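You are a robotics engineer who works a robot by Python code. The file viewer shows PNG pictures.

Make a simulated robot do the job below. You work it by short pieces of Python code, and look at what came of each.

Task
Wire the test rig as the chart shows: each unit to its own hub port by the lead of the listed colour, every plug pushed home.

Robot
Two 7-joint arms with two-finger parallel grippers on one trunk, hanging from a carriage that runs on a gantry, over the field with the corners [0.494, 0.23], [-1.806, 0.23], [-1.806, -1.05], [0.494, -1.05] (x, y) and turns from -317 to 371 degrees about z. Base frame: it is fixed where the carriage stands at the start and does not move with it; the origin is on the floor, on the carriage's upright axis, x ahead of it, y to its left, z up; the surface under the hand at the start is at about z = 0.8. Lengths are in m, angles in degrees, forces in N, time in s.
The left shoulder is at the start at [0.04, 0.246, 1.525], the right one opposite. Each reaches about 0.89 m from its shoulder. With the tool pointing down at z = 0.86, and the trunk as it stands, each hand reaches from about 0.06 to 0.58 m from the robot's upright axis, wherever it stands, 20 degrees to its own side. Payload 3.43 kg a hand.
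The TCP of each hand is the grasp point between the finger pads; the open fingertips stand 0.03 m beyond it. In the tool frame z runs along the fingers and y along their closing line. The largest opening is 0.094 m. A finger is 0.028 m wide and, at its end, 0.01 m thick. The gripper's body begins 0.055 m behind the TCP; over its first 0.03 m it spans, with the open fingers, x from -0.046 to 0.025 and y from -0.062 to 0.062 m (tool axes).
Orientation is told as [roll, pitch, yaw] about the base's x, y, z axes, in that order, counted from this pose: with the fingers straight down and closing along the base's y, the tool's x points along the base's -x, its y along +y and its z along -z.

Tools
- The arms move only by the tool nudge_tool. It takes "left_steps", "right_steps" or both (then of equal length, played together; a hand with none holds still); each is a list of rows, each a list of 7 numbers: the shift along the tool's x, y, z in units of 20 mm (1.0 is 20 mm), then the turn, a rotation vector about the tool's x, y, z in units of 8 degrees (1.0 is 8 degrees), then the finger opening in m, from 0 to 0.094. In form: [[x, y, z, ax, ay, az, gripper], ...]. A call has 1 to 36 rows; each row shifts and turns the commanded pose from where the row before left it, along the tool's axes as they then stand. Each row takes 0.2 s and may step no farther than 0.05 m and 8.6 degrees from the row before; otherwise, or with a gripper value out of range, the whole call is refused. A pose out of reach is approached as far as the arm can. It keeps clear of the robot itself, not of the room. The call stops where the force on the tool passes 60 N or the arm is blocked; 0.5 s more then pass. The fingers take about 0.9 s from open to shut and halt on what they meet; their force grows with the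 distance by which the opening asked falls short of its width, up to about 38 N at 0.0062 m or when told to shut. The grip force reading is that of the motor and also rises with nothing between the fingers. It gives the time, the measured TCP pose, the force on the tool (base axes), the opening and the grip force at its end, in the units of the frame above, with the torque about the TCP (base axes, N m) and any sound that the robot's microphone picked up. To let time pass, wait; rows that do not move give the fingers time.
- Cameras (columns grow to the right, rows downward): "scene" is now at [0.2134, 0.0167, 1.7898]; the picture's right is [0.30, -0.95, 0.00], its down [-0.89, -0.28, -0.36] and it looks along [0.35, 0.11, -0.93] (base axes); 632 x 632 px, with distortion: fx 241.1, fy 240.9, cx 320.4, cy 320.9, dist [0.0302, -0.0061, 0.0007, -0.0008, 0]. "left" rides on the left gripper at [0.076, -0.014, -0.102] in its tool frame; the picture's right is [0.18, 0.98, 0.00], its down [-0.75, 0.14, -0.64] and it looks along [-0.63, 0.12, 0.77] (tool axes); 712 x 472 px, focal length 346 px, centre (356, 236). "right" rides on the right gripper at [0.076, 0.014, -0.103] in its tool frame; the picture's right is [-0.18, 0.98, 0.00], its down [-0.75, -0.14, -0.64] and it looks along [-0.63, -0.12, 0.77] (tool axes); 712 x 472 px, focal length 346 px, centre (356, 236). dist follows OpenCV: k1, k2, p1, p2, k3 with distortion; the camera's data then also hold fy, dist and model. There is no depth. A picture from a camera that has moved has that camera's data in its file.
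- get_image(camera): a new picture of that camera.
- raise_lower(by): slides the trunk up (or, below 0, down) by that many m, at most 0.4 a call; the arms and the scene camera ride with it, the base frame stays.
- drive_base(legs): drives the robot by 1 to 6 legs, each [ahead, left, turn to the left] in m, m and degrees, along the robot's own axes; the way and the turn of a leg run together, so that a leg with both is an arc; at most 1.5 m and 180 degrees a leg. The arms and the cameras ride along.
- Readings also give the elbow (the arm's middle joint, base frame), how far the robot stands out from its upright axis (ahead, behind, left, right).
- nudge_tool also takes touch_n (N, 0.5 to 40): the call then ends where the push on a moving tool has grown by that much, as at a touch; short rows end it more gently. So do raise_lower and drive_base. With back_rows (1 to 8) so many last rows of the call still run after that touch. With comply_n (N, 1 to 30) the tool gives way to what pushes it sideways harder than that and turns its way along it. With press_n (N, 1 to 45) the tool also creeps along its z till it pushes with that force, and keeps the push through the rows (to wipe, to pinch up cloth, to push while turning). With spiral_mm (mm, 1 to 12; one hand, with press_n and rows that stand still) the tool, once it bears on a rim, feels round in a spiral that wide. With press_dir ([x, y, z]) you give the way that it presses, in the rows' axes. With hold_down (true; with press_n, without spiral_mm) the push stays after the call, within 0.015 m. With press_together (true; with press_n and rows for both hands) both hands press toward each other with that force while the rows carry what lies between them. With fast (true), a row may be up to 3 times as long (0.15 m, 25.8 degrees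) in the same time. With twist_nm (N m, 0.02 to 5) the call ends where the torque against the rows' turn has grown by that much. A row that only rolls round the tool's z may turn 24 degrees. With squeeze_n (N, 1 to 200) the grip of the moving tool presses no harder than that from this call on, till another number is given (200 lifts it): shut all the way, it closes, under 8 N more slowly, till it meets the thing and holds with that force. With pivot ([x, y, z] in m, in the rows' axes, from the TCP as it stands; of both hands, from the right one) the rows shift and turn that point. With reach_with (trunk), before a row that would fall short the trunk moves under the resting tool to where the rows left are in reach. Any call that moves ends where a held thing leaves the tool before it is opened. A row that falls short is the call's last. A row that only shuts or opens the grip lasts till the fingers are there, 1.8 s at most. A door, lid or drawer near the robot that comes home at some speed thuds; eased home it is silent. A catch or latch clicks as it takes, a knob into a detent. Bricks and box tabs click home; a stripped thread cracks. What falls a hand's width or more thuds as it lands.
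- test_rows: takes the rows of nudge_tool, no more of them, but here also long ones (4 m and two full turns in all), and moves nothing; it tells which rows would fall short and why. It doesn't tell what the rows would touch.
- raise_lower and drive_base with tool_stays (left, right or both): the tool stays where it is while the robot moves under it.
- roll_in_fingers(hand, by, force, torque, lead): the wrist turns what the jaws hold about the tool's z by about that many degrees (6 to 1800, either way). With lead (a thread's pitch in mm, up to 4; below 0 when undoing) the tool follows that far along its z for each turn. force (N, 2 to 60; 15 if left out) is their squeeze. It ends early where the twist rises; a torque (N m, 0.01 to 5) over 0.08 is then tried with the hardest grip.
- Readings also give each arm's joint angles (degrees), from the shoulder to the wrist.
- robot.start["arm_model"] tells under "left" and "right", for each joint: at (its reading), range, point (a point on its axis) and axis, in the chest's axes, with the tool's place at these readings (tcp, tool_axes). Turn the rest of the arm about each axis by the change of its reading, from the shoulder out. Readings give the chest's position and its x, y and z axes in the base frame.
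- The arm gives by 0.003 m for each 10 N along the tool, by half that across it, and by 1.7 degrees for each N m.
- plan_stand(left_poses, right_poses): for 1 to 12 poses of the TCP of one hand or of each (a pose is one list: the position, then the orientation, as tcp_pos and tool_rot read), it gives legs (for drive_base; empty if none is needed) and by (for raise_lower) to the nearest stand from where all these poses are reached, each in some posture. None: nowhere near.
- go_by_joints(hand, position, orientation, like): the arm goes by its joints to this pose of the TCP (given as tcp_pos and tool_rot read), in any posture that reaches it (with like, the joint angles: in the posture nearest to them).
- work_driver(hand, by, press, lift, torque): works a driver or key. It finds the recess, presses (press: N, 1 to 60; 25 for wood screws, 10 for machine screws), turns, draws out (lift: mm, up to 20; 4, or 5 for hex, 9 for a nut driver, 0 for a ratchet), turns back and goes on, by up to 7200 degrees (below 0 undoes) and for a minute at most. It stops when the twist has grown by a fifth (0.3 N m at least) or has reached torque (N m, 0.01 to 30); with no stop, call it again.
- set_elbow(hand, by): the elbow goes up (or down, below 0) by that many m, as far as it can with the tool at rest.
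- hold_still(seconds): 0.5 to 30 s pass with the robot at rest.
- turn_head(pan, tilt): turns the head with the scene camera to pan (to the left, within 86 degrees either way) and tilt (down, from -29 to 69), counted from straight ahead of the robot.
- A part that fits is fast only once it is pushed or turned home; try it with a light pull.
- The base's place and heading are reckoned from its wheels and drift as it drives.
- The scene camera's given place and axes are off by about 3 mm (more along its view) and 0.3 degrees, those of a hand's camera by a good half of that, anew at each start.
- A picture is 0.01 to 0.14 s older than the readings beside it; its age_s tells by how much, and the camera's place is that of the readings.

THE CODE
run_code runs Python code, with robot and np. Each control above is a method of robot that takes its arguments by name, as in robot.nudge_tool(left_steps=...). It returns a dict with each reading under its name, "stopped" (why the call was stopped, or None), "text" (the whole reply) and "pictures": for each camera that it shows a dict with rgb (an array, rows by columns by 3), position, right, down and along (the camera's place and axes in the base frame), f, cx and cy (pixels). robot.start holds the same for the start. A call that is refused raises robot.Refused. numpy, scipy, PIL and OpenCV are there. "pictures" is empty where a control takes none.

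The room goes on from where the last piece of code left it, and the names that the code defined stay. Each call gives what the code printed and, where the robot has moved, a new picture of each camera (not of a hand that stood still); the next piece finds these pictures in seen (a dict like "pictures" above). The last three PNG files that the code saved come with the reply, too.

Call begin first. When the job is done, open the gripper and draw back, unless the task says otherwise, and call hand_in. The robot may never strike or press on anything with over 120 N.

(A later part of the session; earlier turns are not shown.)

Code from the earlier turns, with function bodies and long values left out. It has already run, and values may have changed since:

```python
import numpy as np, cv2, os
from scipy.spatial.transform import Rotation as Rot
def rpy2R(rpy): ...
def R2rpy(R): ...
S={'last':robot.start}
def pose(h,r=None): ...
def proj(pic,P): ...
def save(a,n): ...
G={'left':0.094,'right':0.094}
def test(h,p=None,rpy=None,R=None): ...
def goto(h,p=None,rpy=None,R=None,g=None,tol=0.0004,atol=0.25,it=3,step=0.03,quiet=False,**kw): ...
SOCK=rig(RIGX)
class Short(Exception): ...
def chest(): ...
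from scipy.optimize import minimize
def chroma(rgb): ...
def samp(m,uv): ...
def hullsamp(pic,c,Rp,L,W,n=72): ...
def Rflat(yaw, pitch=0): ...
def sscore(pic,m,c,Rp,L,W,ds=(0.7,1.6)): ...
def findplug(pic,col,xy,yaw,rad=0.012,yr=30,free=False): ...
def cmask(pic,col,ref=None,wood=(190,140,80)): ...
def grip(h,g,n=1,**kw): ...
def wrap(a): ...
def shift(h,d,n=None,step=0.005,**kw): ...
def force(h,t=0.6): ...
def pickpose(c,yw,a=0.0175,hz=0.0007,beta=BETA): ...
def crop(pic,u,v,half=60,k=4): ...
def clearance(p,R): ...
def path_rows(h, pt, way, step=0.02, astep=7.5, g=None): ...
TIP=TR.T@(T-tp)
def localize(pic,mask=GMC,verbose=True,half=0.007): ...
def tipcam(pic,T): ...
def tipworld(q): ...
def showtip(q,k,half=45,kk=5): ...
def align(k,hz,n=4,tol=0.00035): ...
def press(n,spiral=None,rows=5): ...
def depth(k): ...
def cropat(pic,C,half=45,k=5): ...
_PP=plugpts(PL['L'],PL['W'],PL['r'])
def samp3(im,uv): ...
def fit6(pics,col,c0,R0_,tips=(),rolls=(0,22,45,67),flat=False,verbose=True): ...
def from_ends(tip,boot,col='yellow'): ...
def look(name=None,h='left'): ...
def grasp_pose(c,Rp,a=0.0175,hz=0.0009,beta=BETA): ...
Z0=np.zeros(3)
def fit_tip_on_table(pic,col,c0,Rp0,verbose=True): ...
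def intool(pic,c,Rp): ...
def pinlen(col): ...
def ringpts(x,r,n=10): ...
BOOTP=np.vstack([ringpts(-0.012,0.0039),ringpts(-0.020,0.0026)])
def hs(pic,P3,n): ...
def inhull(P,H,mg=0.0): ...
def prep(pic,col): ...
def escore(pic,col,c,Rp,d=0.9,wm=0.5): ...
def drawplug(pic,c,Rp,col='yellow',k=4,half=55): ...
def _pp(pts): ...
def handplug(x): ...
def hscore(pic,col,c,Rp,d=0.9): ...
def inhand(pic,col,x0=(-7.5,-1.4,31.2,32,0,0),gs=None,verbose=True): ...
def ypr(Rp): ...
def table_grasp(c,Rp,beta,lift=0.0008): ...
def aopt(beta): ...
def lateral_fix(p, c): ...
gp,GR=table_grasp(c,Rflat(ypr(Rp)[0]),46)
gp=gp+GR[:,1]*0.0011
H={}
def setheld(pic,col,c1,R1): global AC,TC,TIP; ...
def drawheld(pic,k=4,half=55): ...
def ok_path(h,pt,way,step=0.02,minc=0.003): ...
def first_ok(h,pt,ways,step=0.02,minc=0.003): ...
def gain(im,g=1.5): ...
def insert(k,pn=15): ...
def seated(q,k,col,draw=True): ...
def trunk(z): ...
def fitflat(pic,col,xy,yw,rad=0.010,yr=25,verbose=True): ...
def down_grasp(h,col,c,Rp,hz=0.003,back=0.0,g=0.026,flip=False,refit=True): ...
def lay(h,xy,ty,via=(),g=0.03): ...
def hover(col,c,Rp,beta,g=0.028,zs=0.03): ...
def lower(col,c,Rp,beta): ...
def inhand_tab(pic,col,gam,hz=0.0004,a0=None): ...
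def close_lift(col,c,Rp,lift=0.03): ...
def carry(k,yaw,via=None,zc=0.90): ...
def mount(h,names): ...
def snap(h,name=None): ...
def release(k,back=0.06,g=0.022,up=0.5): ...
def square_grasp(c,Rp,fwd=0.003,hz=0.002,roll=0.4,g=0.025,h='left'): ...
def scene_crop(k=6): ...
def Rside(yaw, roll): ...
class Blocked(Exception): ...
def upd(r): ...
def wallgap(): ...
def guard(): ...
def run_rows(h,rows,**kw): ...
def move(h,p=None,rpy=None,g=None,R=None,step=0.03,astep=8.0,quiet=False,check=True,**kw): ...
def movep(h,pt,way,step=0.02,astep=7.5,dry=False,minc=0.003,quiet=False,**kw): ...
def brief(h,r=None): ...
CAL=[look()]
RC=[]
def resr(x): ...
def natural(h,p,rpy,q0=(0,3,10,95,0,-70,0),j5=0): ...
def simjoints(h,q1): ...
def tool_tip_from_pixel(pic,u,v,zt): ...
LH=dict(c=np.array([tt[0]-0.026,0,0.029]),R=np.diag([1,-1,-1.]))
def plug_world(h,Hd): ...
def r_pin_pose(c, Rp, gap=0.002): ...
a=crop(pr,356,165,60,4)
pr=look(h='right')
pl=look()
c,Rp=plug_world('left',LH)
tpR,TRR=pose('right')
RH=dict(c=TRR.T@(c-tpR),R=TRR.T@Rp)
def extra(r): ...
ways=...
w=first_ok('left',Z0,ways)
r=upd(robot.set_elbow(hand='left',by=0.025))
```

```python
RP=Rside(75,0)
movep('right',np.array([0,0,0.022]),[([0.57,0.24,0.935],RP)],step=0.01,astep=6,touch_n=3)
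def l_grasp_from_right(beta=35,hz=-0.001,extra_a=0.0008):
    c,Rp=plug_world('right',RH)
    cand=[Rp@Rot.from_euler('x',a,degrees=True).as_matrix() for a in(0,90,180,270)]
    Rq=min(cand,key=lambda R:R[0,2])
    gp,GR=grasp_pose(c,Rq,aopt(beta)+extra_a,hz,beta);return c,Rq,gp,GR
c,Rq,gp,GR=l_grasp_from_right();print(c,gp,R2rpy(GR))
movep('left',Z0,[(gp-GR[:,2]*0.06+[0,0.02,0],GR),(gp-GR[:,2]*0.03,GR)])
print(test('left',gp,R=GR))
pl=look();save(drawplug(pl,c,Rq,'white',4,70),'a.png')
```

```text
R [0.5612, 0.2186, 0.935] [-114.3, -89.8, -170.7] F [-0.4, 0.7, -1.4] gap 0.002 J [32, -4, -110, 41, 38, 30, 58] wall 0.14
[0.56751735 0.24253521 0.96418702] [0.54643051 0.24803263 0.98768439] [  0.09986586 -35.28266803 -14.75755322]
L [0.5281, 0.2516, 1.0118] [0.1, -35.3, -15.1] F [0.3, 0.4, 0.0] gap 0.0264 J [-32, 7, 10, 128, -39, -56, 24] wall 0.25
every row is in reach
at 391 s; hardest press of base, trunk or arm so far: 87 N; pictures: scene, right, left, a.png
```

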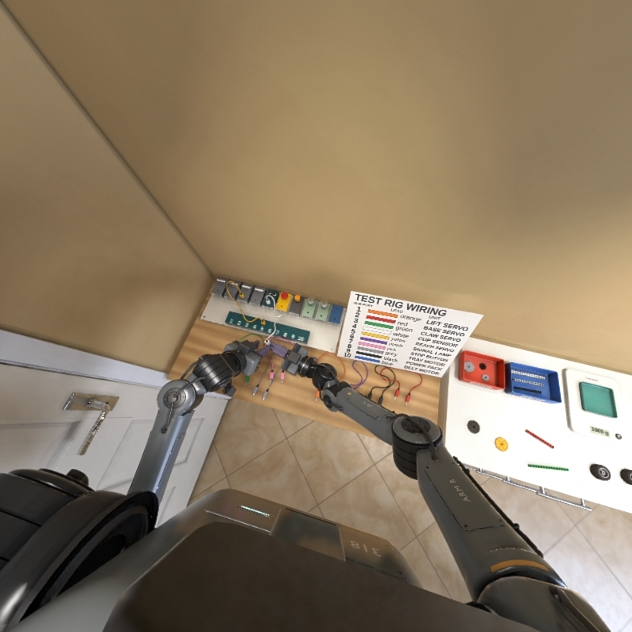

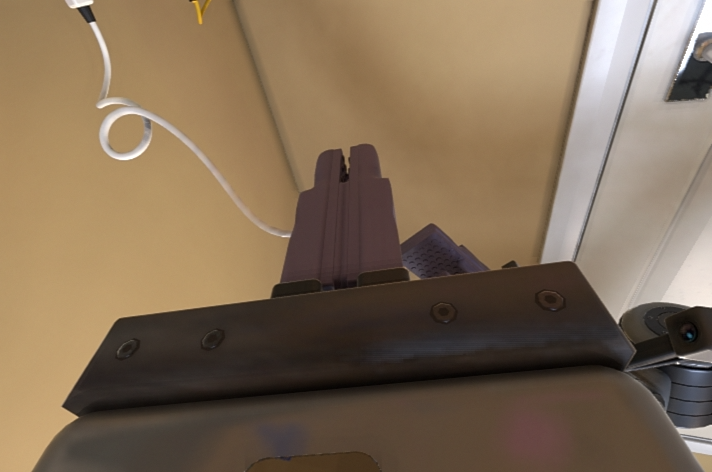

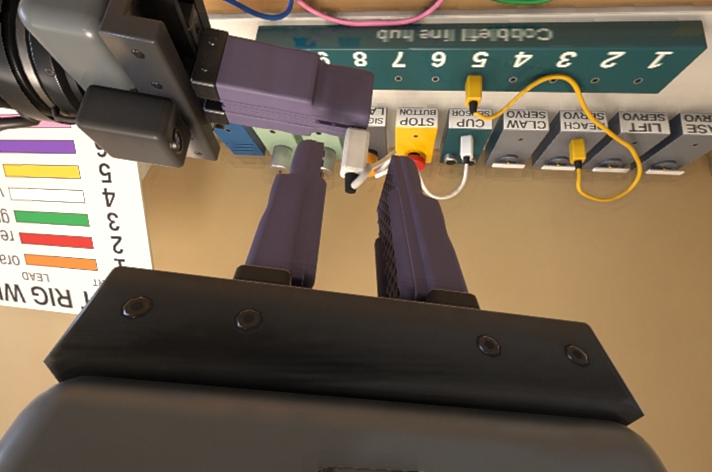

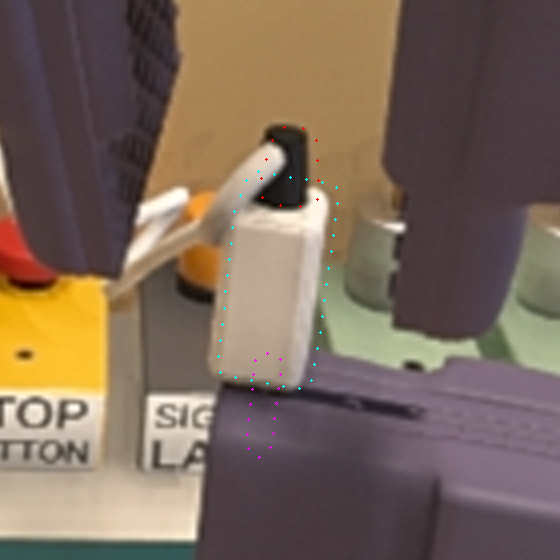

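```python
def bscore(pic,col,c,Rp,d=0.9,wm=0.4,occ=None):
    P,N,Hh=hs(pic,c+_PP@Rp.T,64);Pb,Nb,Hb=hs(pic,c+BOOTP@Rp.T,16)
    ax=proj(pic,c+Rp[:,0]*0.02)[0]-proj(pic,c)[0];ax/=np.linalg.norm(ax)
    w=np.where(inhull(P,Hb,1.0),0,1.0)*np.where(N@ax>0.7,2.5,1)*np.where(N@ax<-0.5,0.4,1)
    gd=np.linalg.norm((samp3(pic['lab'],P-d*N)-samp3(pic['lab'],P+d*N))*[0.7,1,1],axis=1)
    mi=samp(pic['m'],P-1.8*N);mo=samp(pic['m'],P+1.8*N)
    s=np.average(np.tanh(gd/25)*(0.3+0.7*mi)+wm*(mi-mo),weights=w)
    k=~inhull(Pb,Hh,1.0)
    if k.sum()>3: s+=0.25*np.mean(samp(pic['dark'],Pb[k]-1.3*Nb[k])-samp(pic['dark'],Pb[k]+1.3*Nb[k]))
    return s
def fit_presented(pic,col,c,Rp,rng=3.0):
    prep(pic,col);d=c-pic['position'];d/=np.linalg.norm(d);e1=np.cross(d,Rp[:,0]);e1/=np.linalg.norm(e1);e2=np.cross(d,e1)
    un=lambda x:(c+(e1*x[0]+e2*x[1]+d*x[2])/1000,Rp@Rot.from_euler('xz',[x[3]*4,x[4]*2],degrees=True).as_matrix())
    f=lambda x,dd:-bscore(pic,col,*un(x),dd)+0.002*(x[0]**2+x[1]**2)+0.03*x[2]**2+0.01*x[3]**2+0.02*x[4]**2
    g=np.arange(-rng,rng+.1,0.75);x=min([np.array([a,b,0,0,0.]) for a in g for b in g],key=lambda x:f(x,1.5))
    for dd,sz in((1.4,0.6),(0.9,0.3)):
        s=minimize(f,x,args=(dd,),method='Nelder-Mead',options=dict(initial_simplex=np.vstack([x,x+np.eye(5)*sz]),xatol=0.03,fatol=3e-4,maxfev=250));x=s.x
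    print('  presented fit',np.round(x*[1,1,1,4,2],1),'score %.2f'%-s.fun);return un(x)
def approach_presented(col,beta=35,g=0.022):
    G['left']=g;ims=[]
    c,Rq,gp,GR=l_grasp_from_right(beta)
    for back in(0.014,0.0,None):
        pl=look();c,Rq=fit_presented(pl,col,c,Rq);intool(pl,c,Rq);ims.append(drawplug(pl,c,Rq,col,3,55))
        gp,GR=grasp_pose(c,Rq,aopt(beta)+0.0008,-0.001,beta);tp,TR=pl['tcp']
        gp=gp+GR[:,1]*0.001
        if back is None:
            e=gp-tp;print('  residual mm',np.round(TR.T@e*1000,1))
            if np.linalg.norm(e)>0.0015 and np.linalg.norm(e)<0.005:
                shift('left',e,step=0.001,touch_n=3);pl=look();c,Rq=fit_presented(pl,col,c,Rq);intool(pl,c,Rq);ims[-1]=drawplug(pl,c,Rq,col,3,55)
            break
        r=shift('left',gp-GR[:,2]*back-tp,step=0.002,touch_n=3)
    H['im']=np.hstack(ims);H['pres']=(pl,c,Rq);return c,Rq
c,Rq=approach_presented('white')
save(H['im'],'a.png')
```

```text
presented fit [-0.5  0.   0.  -1.4  0.9] score 0.85
  in tool: centre [-6.2  2.2 63.3] gamma 34.9 side -0.9 corner A: a=43.8 hz=18.7
  presented fit [ 1.5 -1.   0.1 -1.1 -0.3] score 0.77
  in tool: centre [-3.8 -2.  45.3] gamma 35.0 side -0.6 corner A: a=30.4 hz=6.4
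  presented fit [-0.5  0.3  0.2 -0.9 -0.1] score 0.81
  in tool: centre [-4.  -0.1 32. ] gamma 34.9 side -0.5 corner A: a=19.3 hz=-1.1
  residual mm [ 0.3 -0.3  0.2]
at 397 s; hardest press of base, trunk or arm so far: 87 N; pictures: scene, left, a.png
```

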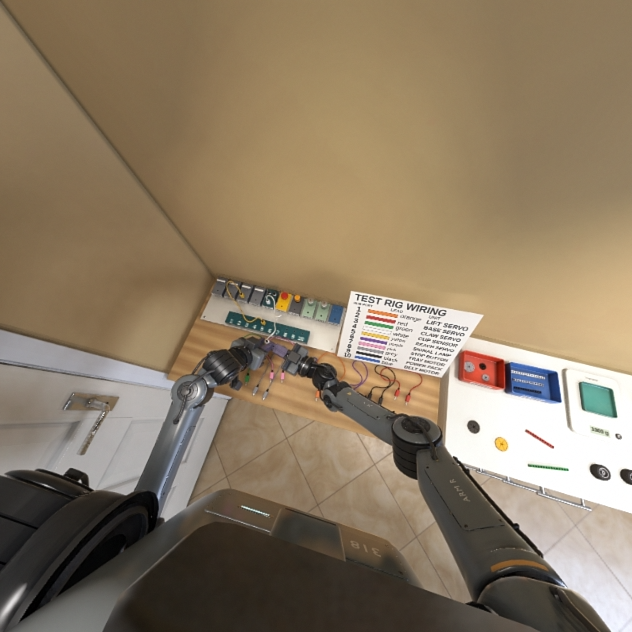

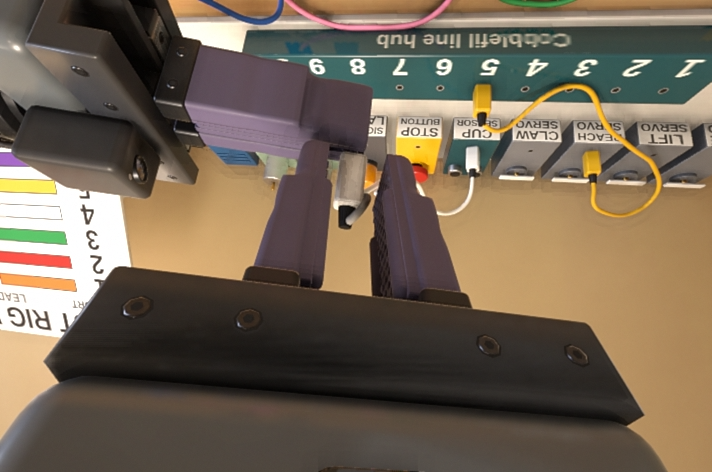

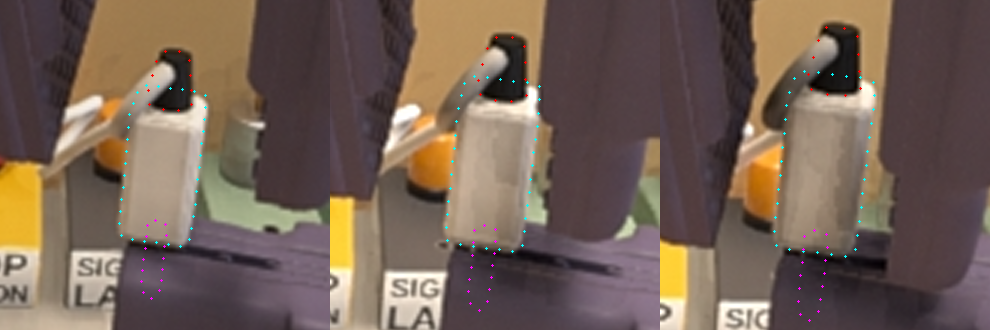

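```python
grip('left',0.0,squeeze_n=10);brief('left');brief('right')
pl=look();save(crop(pl,352,185,55,5),'a.png')
```

```text
L [0.5476, 0.2516, 0.9872] [0.1, -35.3, -15.1] F [-0.4, 0.7, -0.1] gap 0.0116 J [-29, 8, 7, 122, -33, -54, 19] wall 0.26
R [0.5617, 0.2204, 0.9344] [-126.4, -89.8, -158.6] F [0.3, 0.1, -0.6] gap 0.002 J [32, -4, -110, 41, 38, 30, 58] wall 0.26
at 399 s; hardest press of base, trunk or arm so far: 87 N; pictures: scene, left, a.png
```

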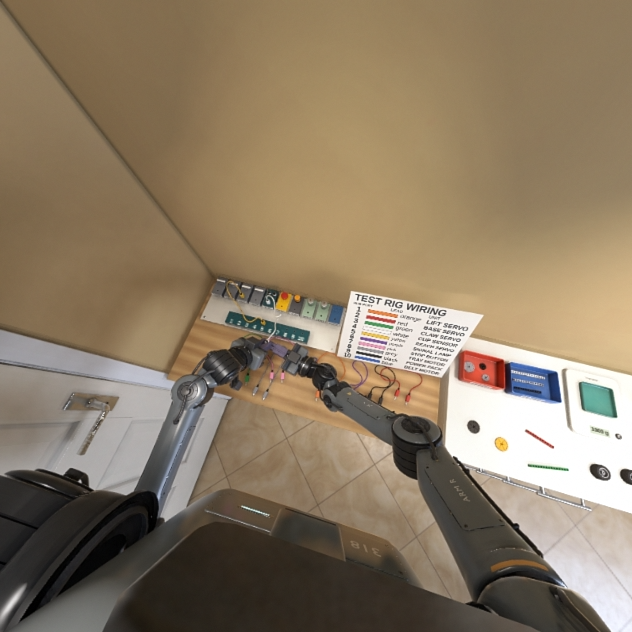

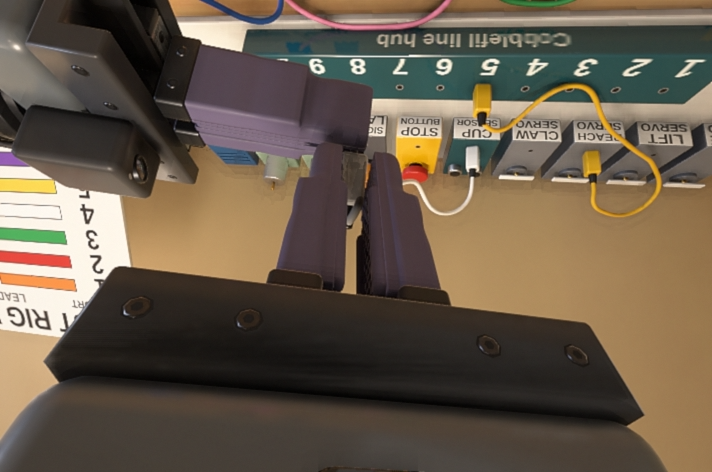

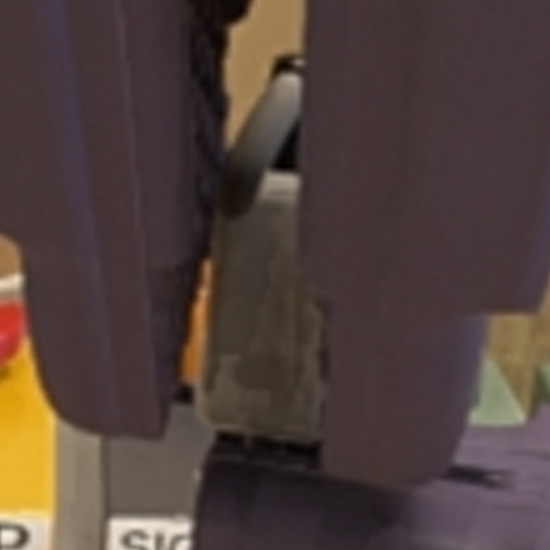

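```python
def take_over(col,c,Rq,park=0.13):
    pl=H['pres'][0];tp,TR=pl['tcp'];A=Rq.T@(tp+TR@[-0.014,0,0.03]-c);at=TR.T@Rq[:,0];gm=np.degrees(np.arctan2(at[0],at[2]))
    grip('left',0.0,squeeze_n=200);brief('left')
    grip('right',0.022)
    tpR,TRR=pose('right');shift('right',[0,0,-0.004],step=0.002);shift('right',-TRR[:,2]*0.03,step=0.006)
    movep('right',Z0,[(tpR-TRR[:,2]*park+[0,0,0.01],TRR)],quiet=True)
    p=look();c1,R1=inhand_tab(p,col,gm,hz=A[2]+0.006,a0=0.012-A[0]);setheld(p,col,c1,R1);H['im3']=drawheld(p,4,55)
take_over('white',c,Rq)
def carry_air(k,yaw,via=None,zc=0.90):
    RI=rpy2R([0,-H['gam'],yaw]);tp,TR=pose('left');T=tp+TR@TIP;s=SOCK[k];hub=k.startswith('h')
    v=np.array(via) if via is not None else np.array([0.60,s[1]])
    end=[(np.r_[s[:2],zc-(0.015 if hub else 0.0)],RI),(s+[0,0,0.03],RI),(s+[0,0,0.014],RI)]
    w=first_ok('left',TIP,[[(np.r_[v,zc+0.01],RI)]+end,[(np.r_[v,zc+0.03],TR)]+end,[(np.r_[v+[0.02,0],zc+0.03],RI)]+end])
    r=movep('left',TIP,w,step=0.012,touch_n=5)
    if r['stopped']: raise Blocked('touch while carrying')
    q=align(k,0.009,n=2,tol=0.0007)
    H['im4']=np.hstack([drawheld(q,4,55),showtip(q,k,44,5)]);return q
k='h4';q=carry_air(k,0);save(gain(np.hstack([H['im3'],H['im4']]),1.3),'a.png')
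```

```text
L [0.5476, 0.2515, 0.9871] [0.1, -35.3, -15.0] F [-0.8, -1.1, -0.4] gap 0.0111 J [-29, 8, 7, 122, -33, -54, 19] wall 0.26
  inhand shift [ 3.4  1.1 -1.1] score 0.67
  in tool: centre [-2.1 -2.  34.8] gamma 34.9 side 1.1 corner A: a=22.7 hz=-1.1
  held white tip [12.8 -1.5 56.1] gamma 34.9
  path 0 ok
L [0.6448, 0.3554, 0.9025] [0.0, -34.6, 0.0] F [-0.2, 0.3, 0.1] gap 0.0111 J [-12, 12, 9, 94, -22, -46, 18] wall 0.21
  align h4 err [ 0.7   0.26 -6.14] tilt [-0.2  1.1] 8
  align h4 err [-0.62 -0.37  0.19] tilt [-0.2  1.1] 9
 loc h1:0.1 h2:0.0 LIFT:0.2 h4:0.1 h6:0.1 STOP:0.2 h7:0.1 LAMP:0.2 h8:0.1 d [ 0.3 -0.   0.9] [ 0.07  0.07 -0.04]
  align h4 err [0.33 0.92 1.25] tilt [-0.3  1.1] 9
at 420 s; hardest press of base, trunk or arm so far: 87 N; pictures: scene, right, left, a.png
```

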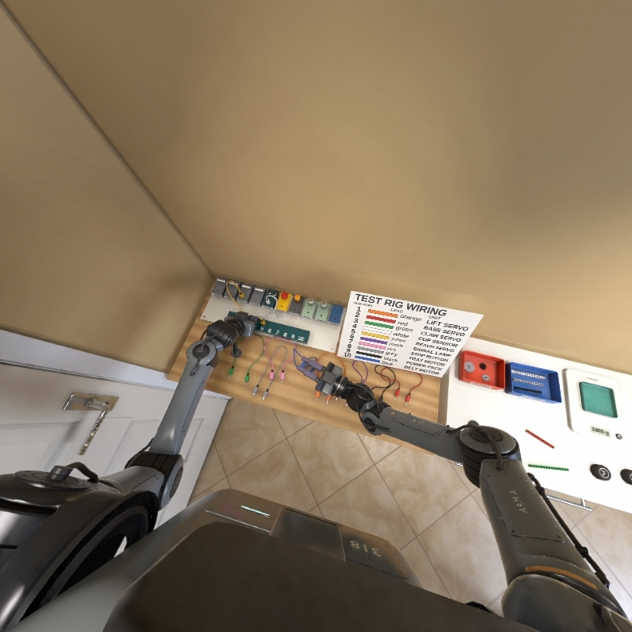

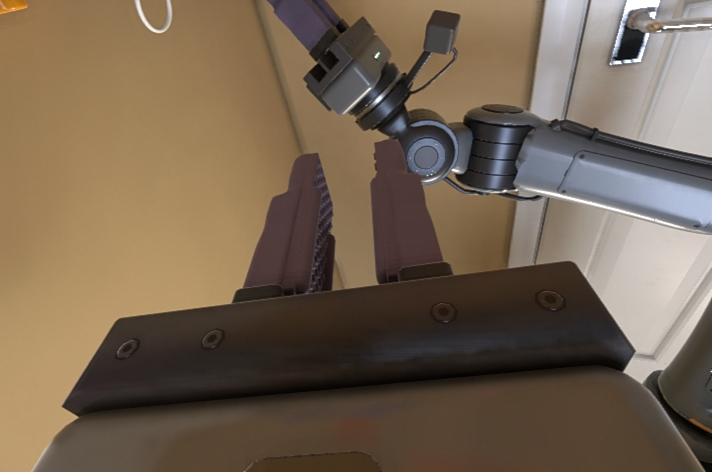

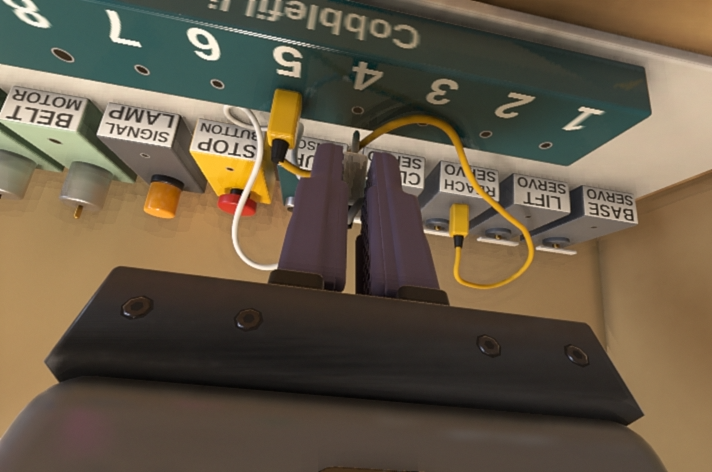

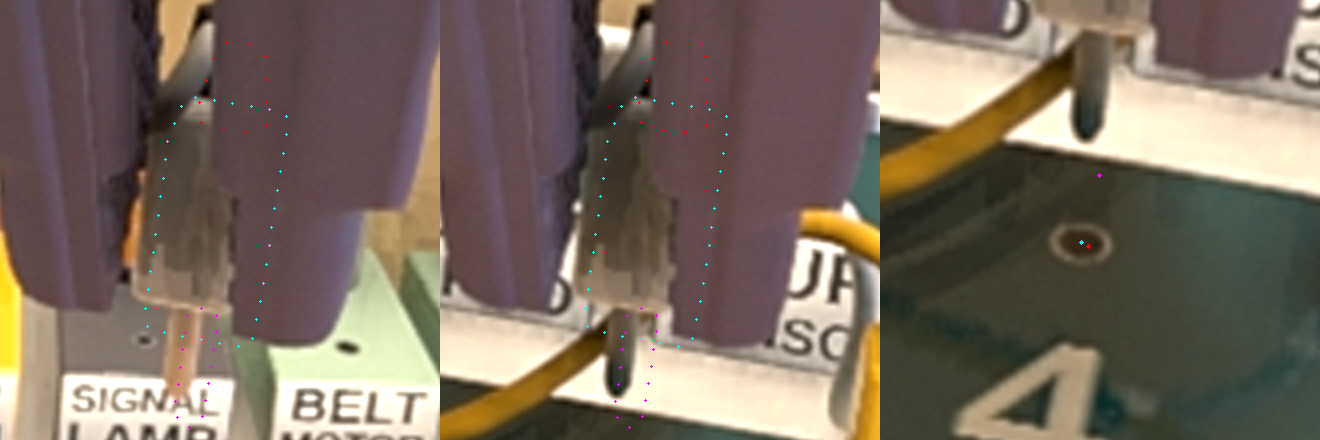

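```python
def held_from(col,gam,a,hz,refine=1.2):
    p=snap('left');prep(p,col);tp,TR=p['tcp']
    _,Rt=handplug([0,0,0,gam,0,0]);c0=np.array([-0.014,-0.0006,0.03])-Rt@np.array([0.012-a,0,-0.006+hz])
    un=lambda x:(tp+TR@(c0+Rt[:,0]*x[0]/1000+Rt[:,1]*x[1]/1000),TR@Rt)
    g=np.arange(-refine,refine+.01,0.2);x=min([(a_,b_) for a_ in g for b_ in np.arange(-0.8,0.81,0.2)],key=lambda x:-hscore(p,col,*un(x),1.0)+0.08*x[0]**2+0.1*x[1]**2)
    print('  refine',np.round(x,1),'score %.2f'%hscore(p,col,*un(x),1.0));setheld(p,col,*un(x));H['im3']=drawheld(p,4,55)
def take_over(col,c,Rq,park=0.13):
    pl=H['pres'][0];tp,TR=pl['tcp'];A=Rq.T@(tp+TR@[-0.014,0,0.03]-c);at=TR.T@Rq[:,0];gm=np.degrees(np.arctan2(at[0],at[2]))
    grip('left',0.0,squeeze_n=200);brief('left')
    if not 0.0095<S['last']['left_finger_gap']<0.0122: raise Short('gap')
    grip('right',0.022)
    tpR,TRR=pose('right');shift('right',[0,0,-0.004],step=0.002);shift('right',-TRR[:,2]*0.03,step=0.006)
    movep('right',Z0,[(tpR-TRR[:,2]*park+[0,0,0.01],TRR)],quiet=True)
    upd(robot.hold_still(seconds=0.5));held_from(col,gm,0.012-A[0],A[2]+0.006)
held_from('white',34.9,0.0193,-0.0011)
q=align(k,0.007,n=1,tol=0.0007)
save(gain(np.hstack([drawheld(q,4,55),showtip(q,k,44,5)]),1.3),'a.png')
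```

```text
refine [-0.  -0.8] score 0.96
  held white tip [10.9  0.2 53.2] gamma 34.9
  align h4 err [ 0.27 -0.79 -4.29] tilt [-0.3 -0.1] 9
 loc h1:0.1 h2:0.1 h4:0.0 h6:0.0 h7:0.0 d [ 0.  -0.6  1.6] [ 0.11 -0.01 -0.07]
  align h4 err [ 0.87  0.06 -0.77] tilt [-0.3 -0.1] 5
at 422 s; hardest press of base, trunk or arm so far: 87 N; pictures: scene, left, a.png
```

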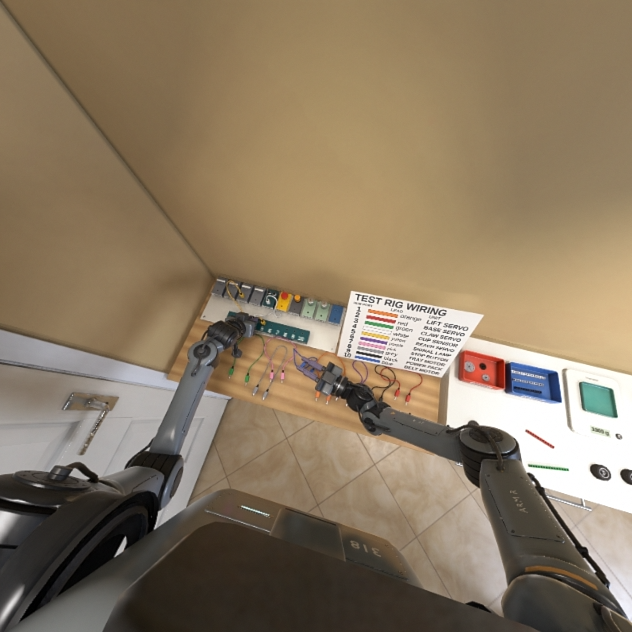

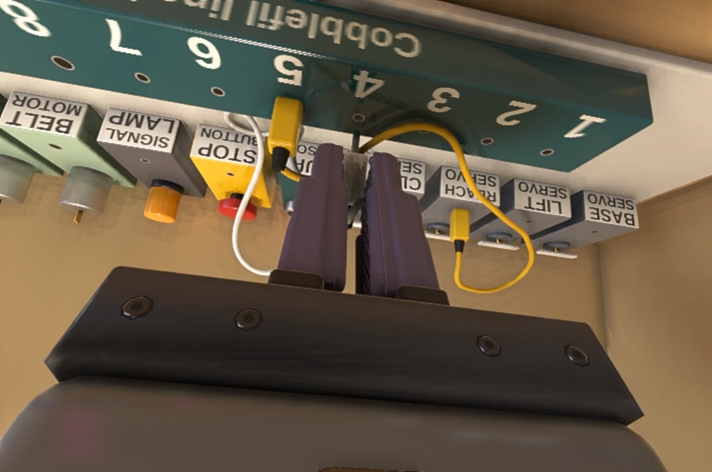

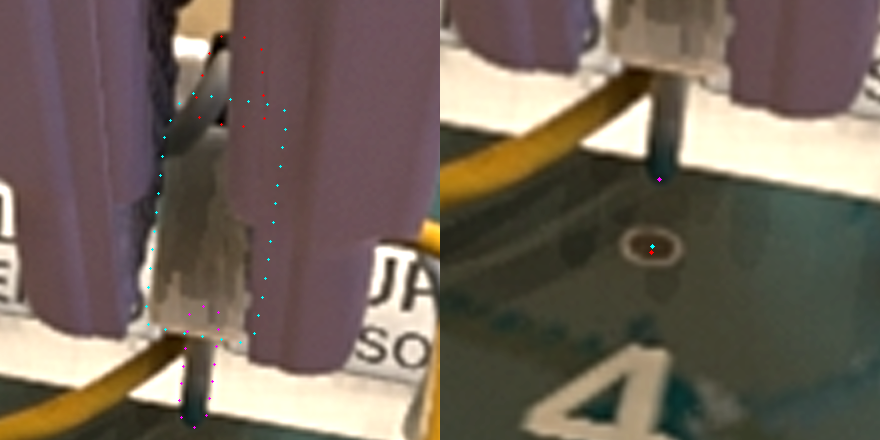

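```python
def finish(k,col,**kw):
    sn,dp,im=insert(k);print('  snap',sn,'depth %.1f'%(dp*1000))
    H['im5']=im
    if not sn or dp<pinlen(col)-0.0025: save(gain(im,1.3),'a.png');raise Short('not home')
    press(16,rows=4);release(k,**kw)
    q=localize(look(),verbose=False);a=seated(q,k,col)
    save(gain(np.hstack([im[:,:400],cv2.resize(a,(400,400))]),1.3),'a.png')
def press(n,spiral=None,rows=5):
    tp,TR=pose('left');d=[float(x) for x in TR.T@np.array([0,0,-1.])]
    kw=dict(press_n=n,press_dir=d)
    if spiral: kw['spiral_mm']=spiral
    r=upd(robot.nudge_tool(left_steps=[[0,0,0,0,0,0,G['left']]]*rows,**kw));extra(r);return r
finish('h4','white',g=0.020,up=0.0)
movep('left',Z0,[([0.55,0.37,0.97],rpy2R([0,-22,0]))]);grip('left',0.094)
```

```text
(touch)
tip-socket mm [-0.3  -0.01 -2.04] 8
   the left tool went since the first touch: [-0.0053, 0.0009, -0.0068]
tip-socket mm [  0.04  -0.04 -11.83] 5
  snap False depth 11.8
Traceback (most recent call last):
  File "code89", line 14, in <module>
    finish('h4','white',g=0.020,up=0.0)
    ~~~~~~^^^^^^^^^^^^^^^^^^^^^^^^^^^^^
  File "code89", line 5, in finish
    if not sn or dp<pinlen(col)-0.0025: save(gain(im,1.3),'a.png');raise Short('not home')
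                                                                   ^^^^^^^^^^^^^^^^^^^^^^^
Short: not home
at 443 s; hardest press of base, trunk or arm so far: 87 N; pictures: scene, right, left, a.png
```

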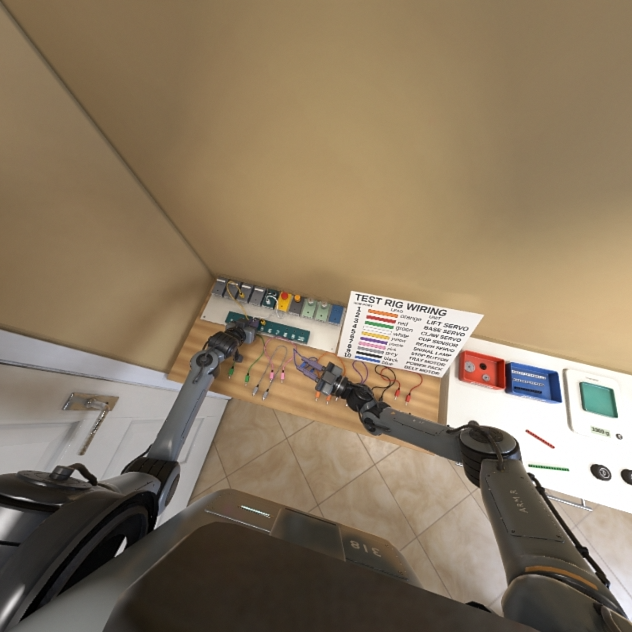

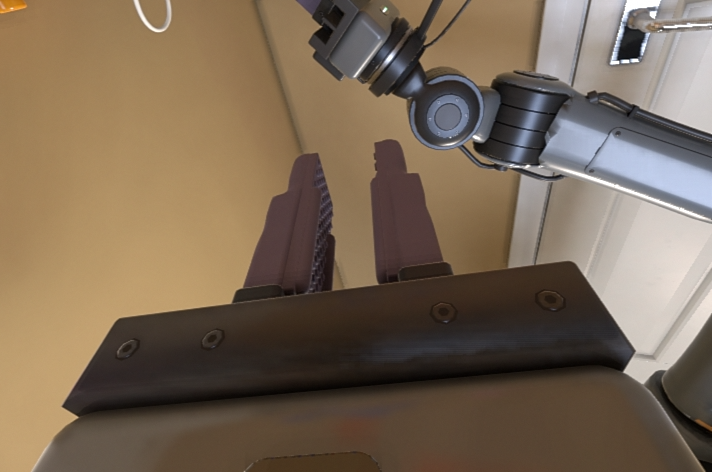

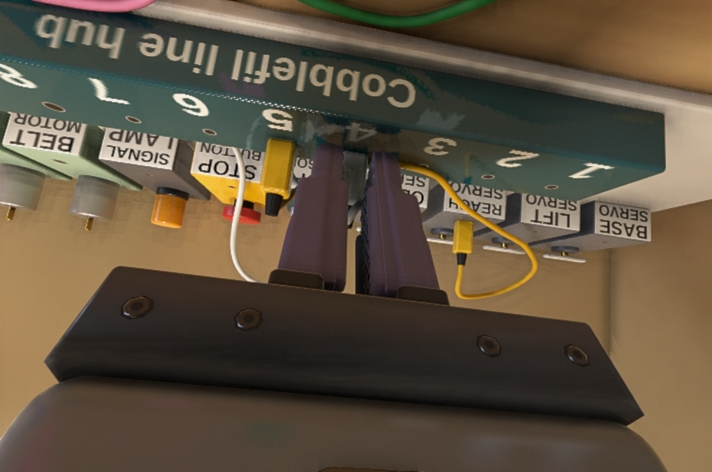

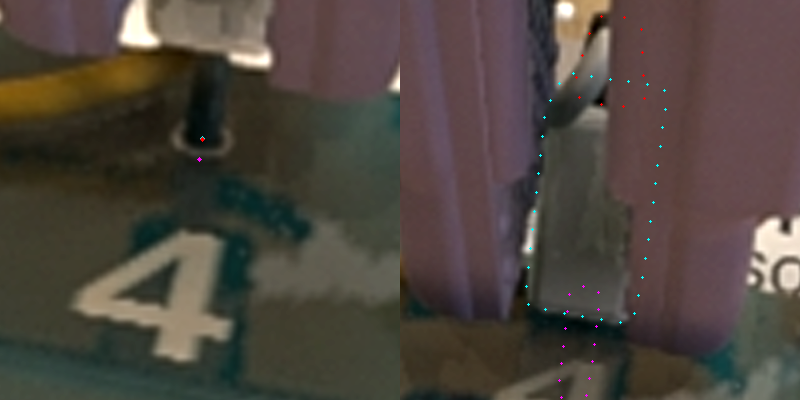

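```python
print(S['last']['text'][-500:]);brief('left');print(S['last']['left_moment'])
r=press(15,rows=6);brief('left');q=depth(k)
save(gain(drawheld(q,5,50),1.4),'a.png')
```

```text
[-0.0053, 0.0009, -0.0068]
trunk travel left (down, up): [-0.617, 0.164]
robot x, y, heading: [0.1837, 0.0083, 0.1]
stands out: [0.487, 0.094, 0.414, 0.41]
chest position: [0.1846, 0.0077, 1.4644]
chest axes: [[1.0, -0.0018, 0.0001], [0.0018, 1.0, 0.0003], [-0.0001, -0.0003, 1.0]]
head pan, tilt: [15.1, 68.8]
hardest press of base, trunk or arm so far: 87 N
stops so far: 3
stopped in row 5 (left hand): it sank and bears again, or is held from two sides; the commanded pose is now the measured one
L [0.6412, 0.354, 0.8708] [-0.2, -41.4, -1.4] F [1.0, 1.4, -0.2] gap 0.0111 J [-13, 12, 7, 87, -16, -32, 13] wall 0.22
[0.06, 0.06, 0.05]
L [0.6411, 0.3541, 0.8705] [-0.2, -42.0, -1.6] F [-3.5, -0.7, 13.9] gap 0.0111 J [-14, 12, 7, 87, -16, -30, 13] wall 0.22
tip-socket mm [  0.37  -0.15 -11.82] 4
at 445 s; hardest press of base, trunk or arm so far: 87 N; pictures: scene, a.png
```

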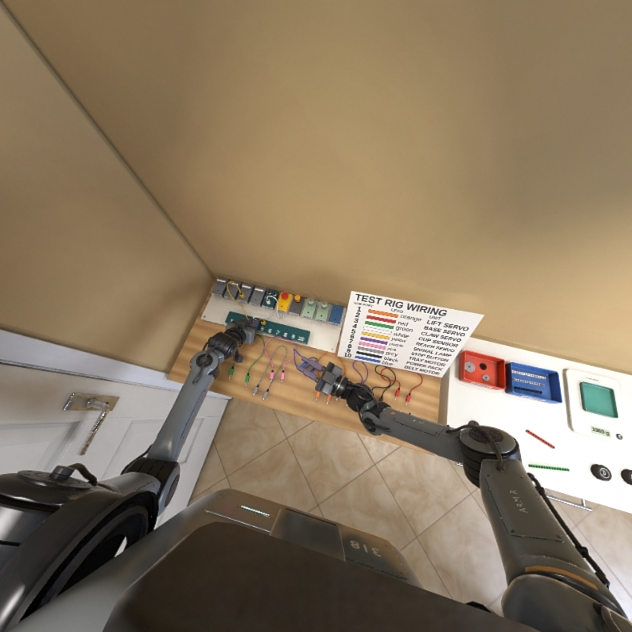

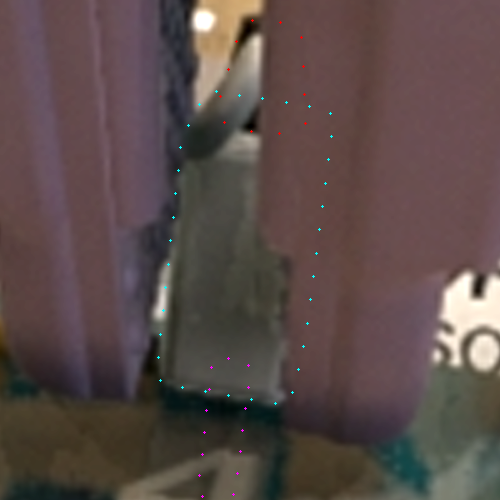

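```python
grip('left',0.020)
shift('left',[0,0,0.004],step=0.002)
RI=rpy2R([0,-33,0]);Rq=Rflat(180,90)
gp,GR=grasp_pose(SOCK[k]+[0,0,0.014],Rq,0.019,-0.001,33)
goto('left',gp,R=GR,it=1,step=0.003,touch_n=5)
q=localize(look());H['yaw_h4']=0;save(gain(cv2.resize(seated(q,k,'white'),(560,560)),1.4),'a.png')
```

```text
err mm [ 0.9 -1.1 -1.3] [ 0.1  0.  -0.2] L [0.6452, 0.3551, 0.8741] [-0.1, -33.0, 0.3] F [0.1, 0.3, 0.1] gap 0.0201 J [-10, 12, 7, 88, -19, -44, 16] wall 0.22
 loc h1:0.0 h2:0.0 h6:0.1 h7:0.1 LAMP:0.0 d [-0.1 -0.4  1.2] [ 0.05  0.03 -0.  ]
 seat h4 white gap mm 2.2 (edge 14)
at 449 s; hardest press of base, trunk or arm so far: 87 N; pictures: scene, right, left, a.png
```

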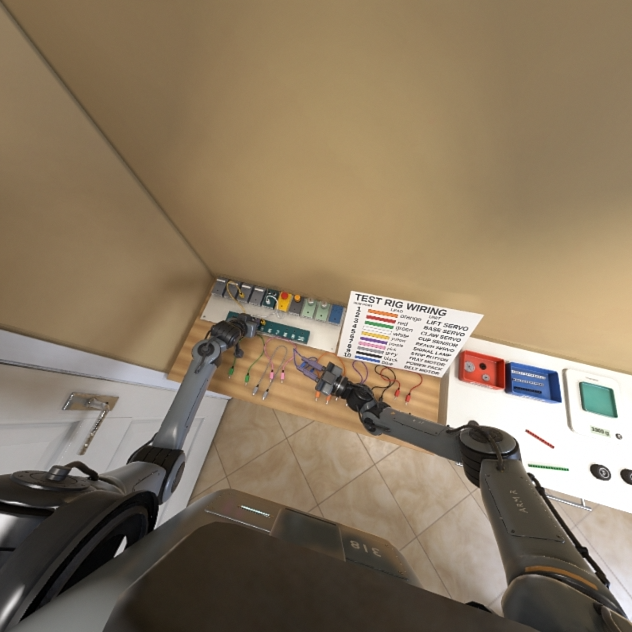

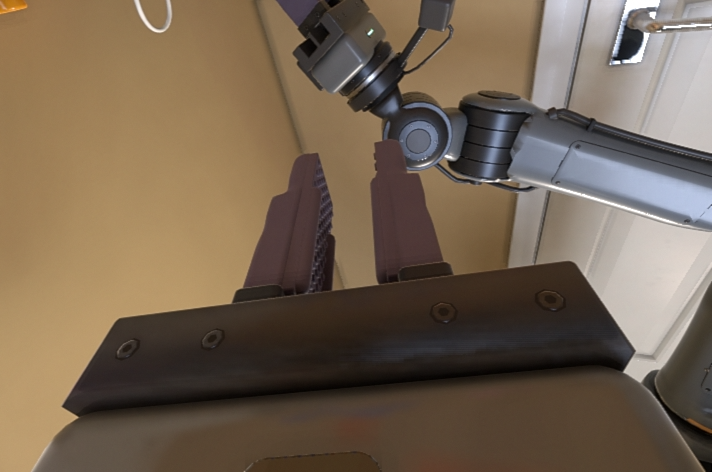

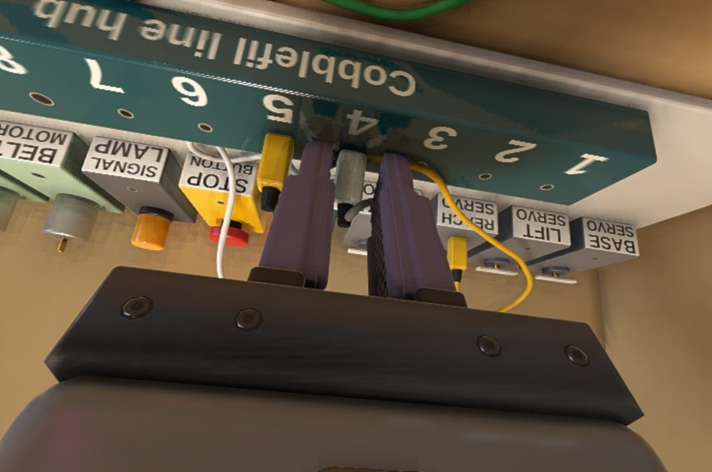

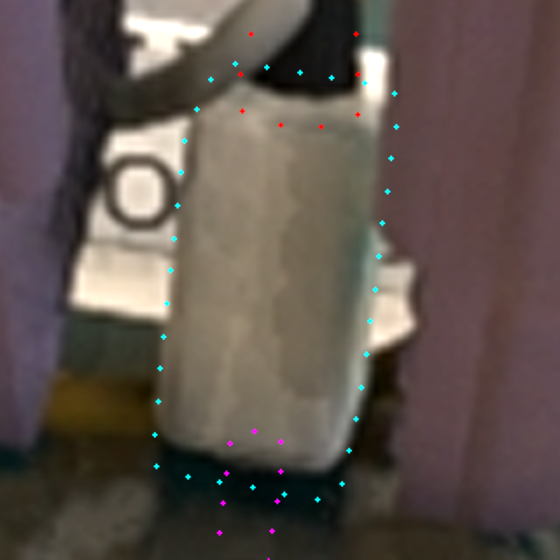

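```python
tp,TR=q['tcp'];c=SOCK[k]+[0,0,0.0142];intool(q,c,Rq)
shift('left',TR[:,1]*((c-tp)@TR[:,1]+0.0006)+[0,0,-0.001])
grip('left',0.0,squeeze_n=200);brief('left')
q=localize(look(),verbose=False);setheld(q,'white',c,Rq)
r=press(15,rows=7);brief('left');q=depth(k)
```

```text
in tool: centre [-3.5 -0.7 31.9] gamma 32.9 side -0.0 corner A: a=19.3 hz=-1.7
L [0.6471, 0.3535, 0.8713] [0.0, -33.1, 0.3] F [0.4, -0.3, 0.2] gap 0.0108 J [-10, 12, 7, 87, -19, -44, 16] wall 0.22
  held white tip [10.  0. 53.] gamma 33.0
   heard: snap
L [0.6465, 0.3537, 0.8709] [-0.2, -33.4, 0.2] F [-5.6, -2.5, 14.6] gap 0.0108 J [-10, 12, 7, 87, -18, -43, 16] wall 0.22
tip-socket mm [  0.21  -0.23 -12.59] 7
at 452 s; hardest press of base, trunk or arm so far: 87 N; pictures: scene, right, left
```

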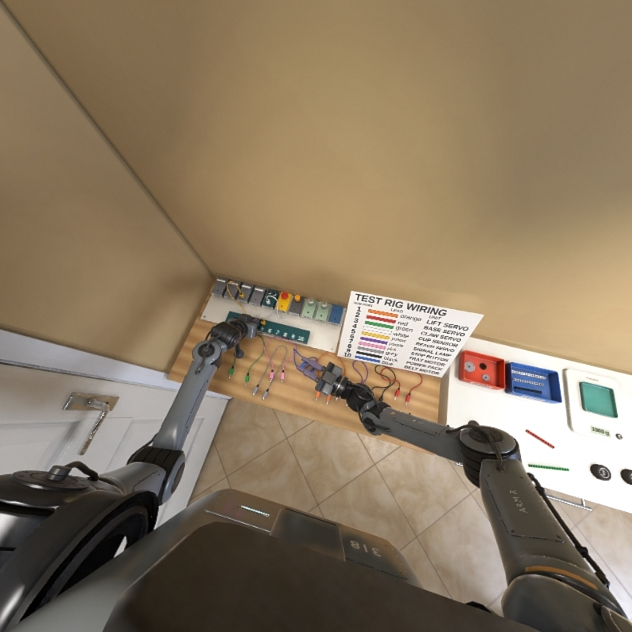

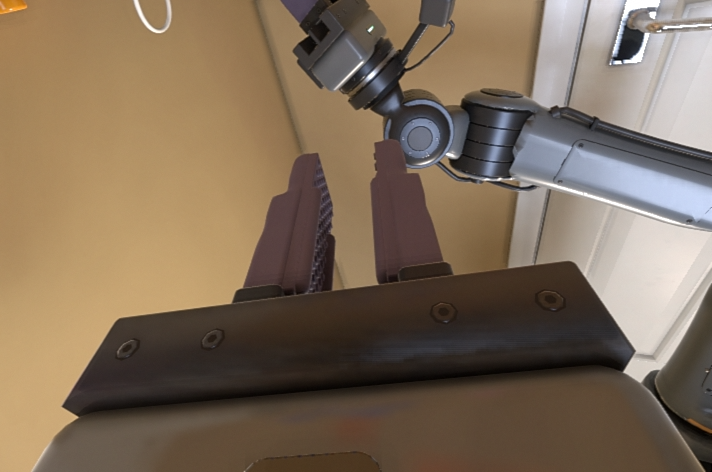

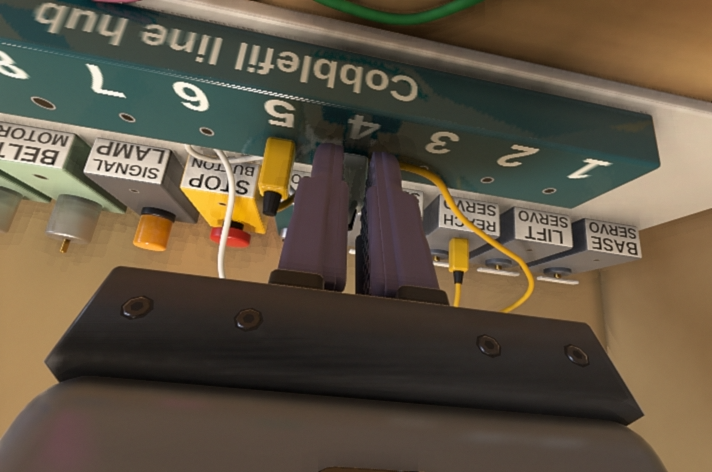

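```python
r=press(22,rows=6);brief('left');q=depth(k)
grip('left',0.020);tp,TR=pose('left');shift('left',-TR[:,2]*0.012,step=0.003)
q=localize(look());save(gain(np.hstack([cv2.resize(seated(q,k,'white'),(560,560)),cv2.resize(seated(q,'h5','yellow'),(560,560))]),1.4),'a.png')
```

```text
L [0.6463, 0.3538, 0.8708] [-0.4, -33.8, 0.3] F [-7.4, -3.8, 20.4] gap 0.0108 J [-10, 12, 7, 87, -19, -42, 16] wall 0.22
tip-socket mm [  0.25  -0.24 -12.59] 7
 loc h1:0.1 h2:0.0 h6:0.0 STOP:0.1 h7:0.0 LAMP:0.1 h8:0.0 d [ 1.2 -0.2  0.2] [ 0.05 -0.   -0.05]
 seat h4 white gap mm 3.6 (edge 13)
 seat h5 yellow gap mm 0.4 (edge 19)
at 457 s; hardest press of base, trunk or arm so far: 87 N; pictures: scene, right, left, a.png
```

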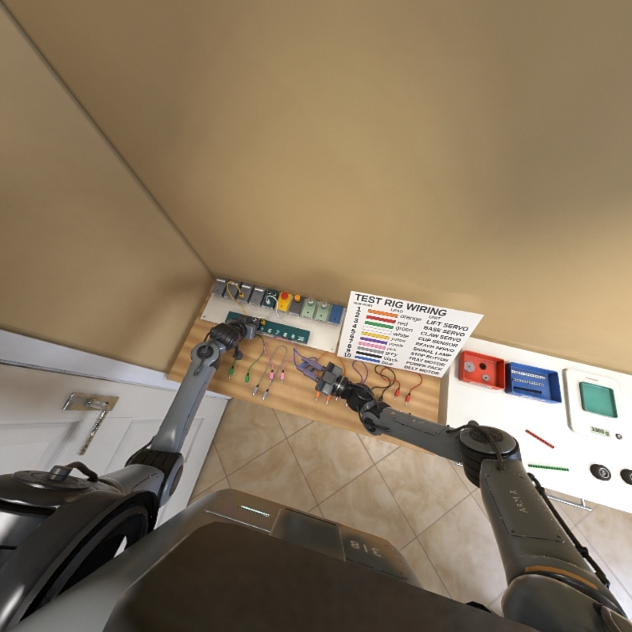

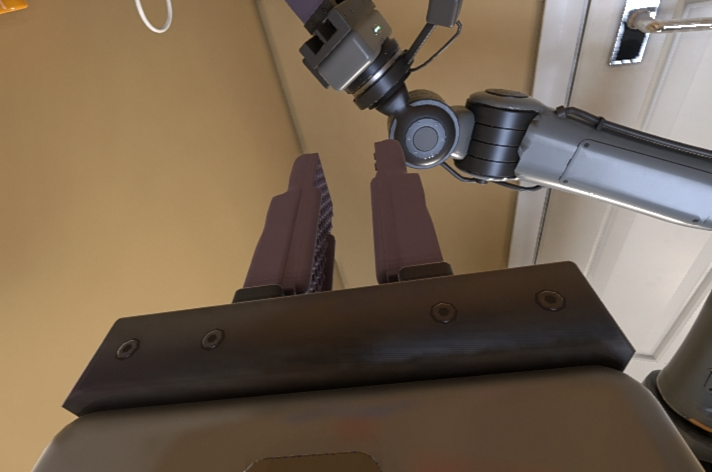

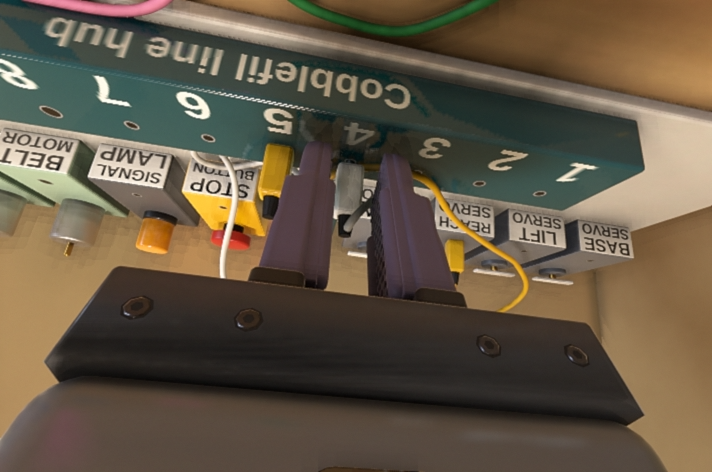

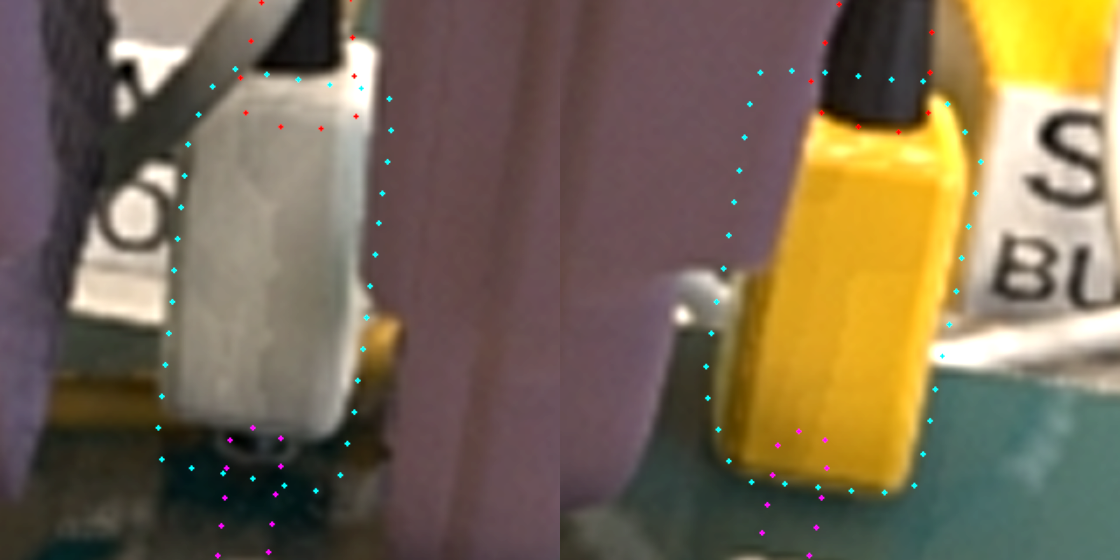

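```python
def cord3d(pics,col,box,res=0.0015,thr=0.5):
    g=[np.arange(a,b,res) for a,b in box];P=np.stack(np.meshgrid(*g,indexing='ij'),-1).reshape(-1,3);keep=np.ones(len(P),bool)
    for p in pics:
        prep(p,col);m=cv2.dilate((p['m']>thr).astype(np.uint8),np.ones((2,2),np.uint8)).astype(np.float32)
        idx=np.where(keep)[0];keep[idx]=samp(m,proj(p,P[idx]))>0.4
    return P[keep]
pics=[RC[4],RC[2],CAL[2],CAL[1]]
save(np.hstack([cropat(p,SOCK['h4']+[0,0,0.01],70,2.5 if False else 3)[0] for p in pics[:3]]),'a.png')
P=cord3d([RC[4],RC[2],CAL[2]],'yellow',[(0.64,0.73),(0.33,0.44),(0.833,0.90)])
for y in np.arange(0.335,0.44,0.008):
    Q=P[np.abs(P[:,1]-y)<0.002]
    if len(Q): print('%.3f'%y,len(Q),np.round(Q.mean(0),4),np.round(Q.std(0)*1000,1))
```

```text
0.335 2 [0.676  0.3353 0.863 ] [0.  0.8 0. ]
0.343 6 [0.6777 0.3428 0.859 ] [1.  0.8 0.7]
0.351 21 [0.6748 0.351  0.8525] [3.1 1.2 3.3]
0.359 16 [0.6682 0.3592 0.8465] [1.7 0.7 1.1]
0.367 13 [0.6635 0.3666 0.8411] [1.9 0.7 0.7]
0.375 38 [0.6571 0.375  0.8433] [3.9 1.2 6.5]
0.383 11 [0.6598 0.3833 0.8379] [2.3 0.7 3.9]
0.391 14 [0.662  0.3908 0.8363] [1.5 0.8 2.2]
0.399 21 [0.6661 0.3987 0.8345] [1.3 1.2 1.5]
0.431 17 [0.7104 0.4313 0.8813] [1.5 0.7 1.3]
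0.439 11 [0.7154 0.4384 0.8787] [1.4 0.7 1.2]
at 457 s; hardest press of base, trunk or arm so far: 87 N; pictures: a.png
```

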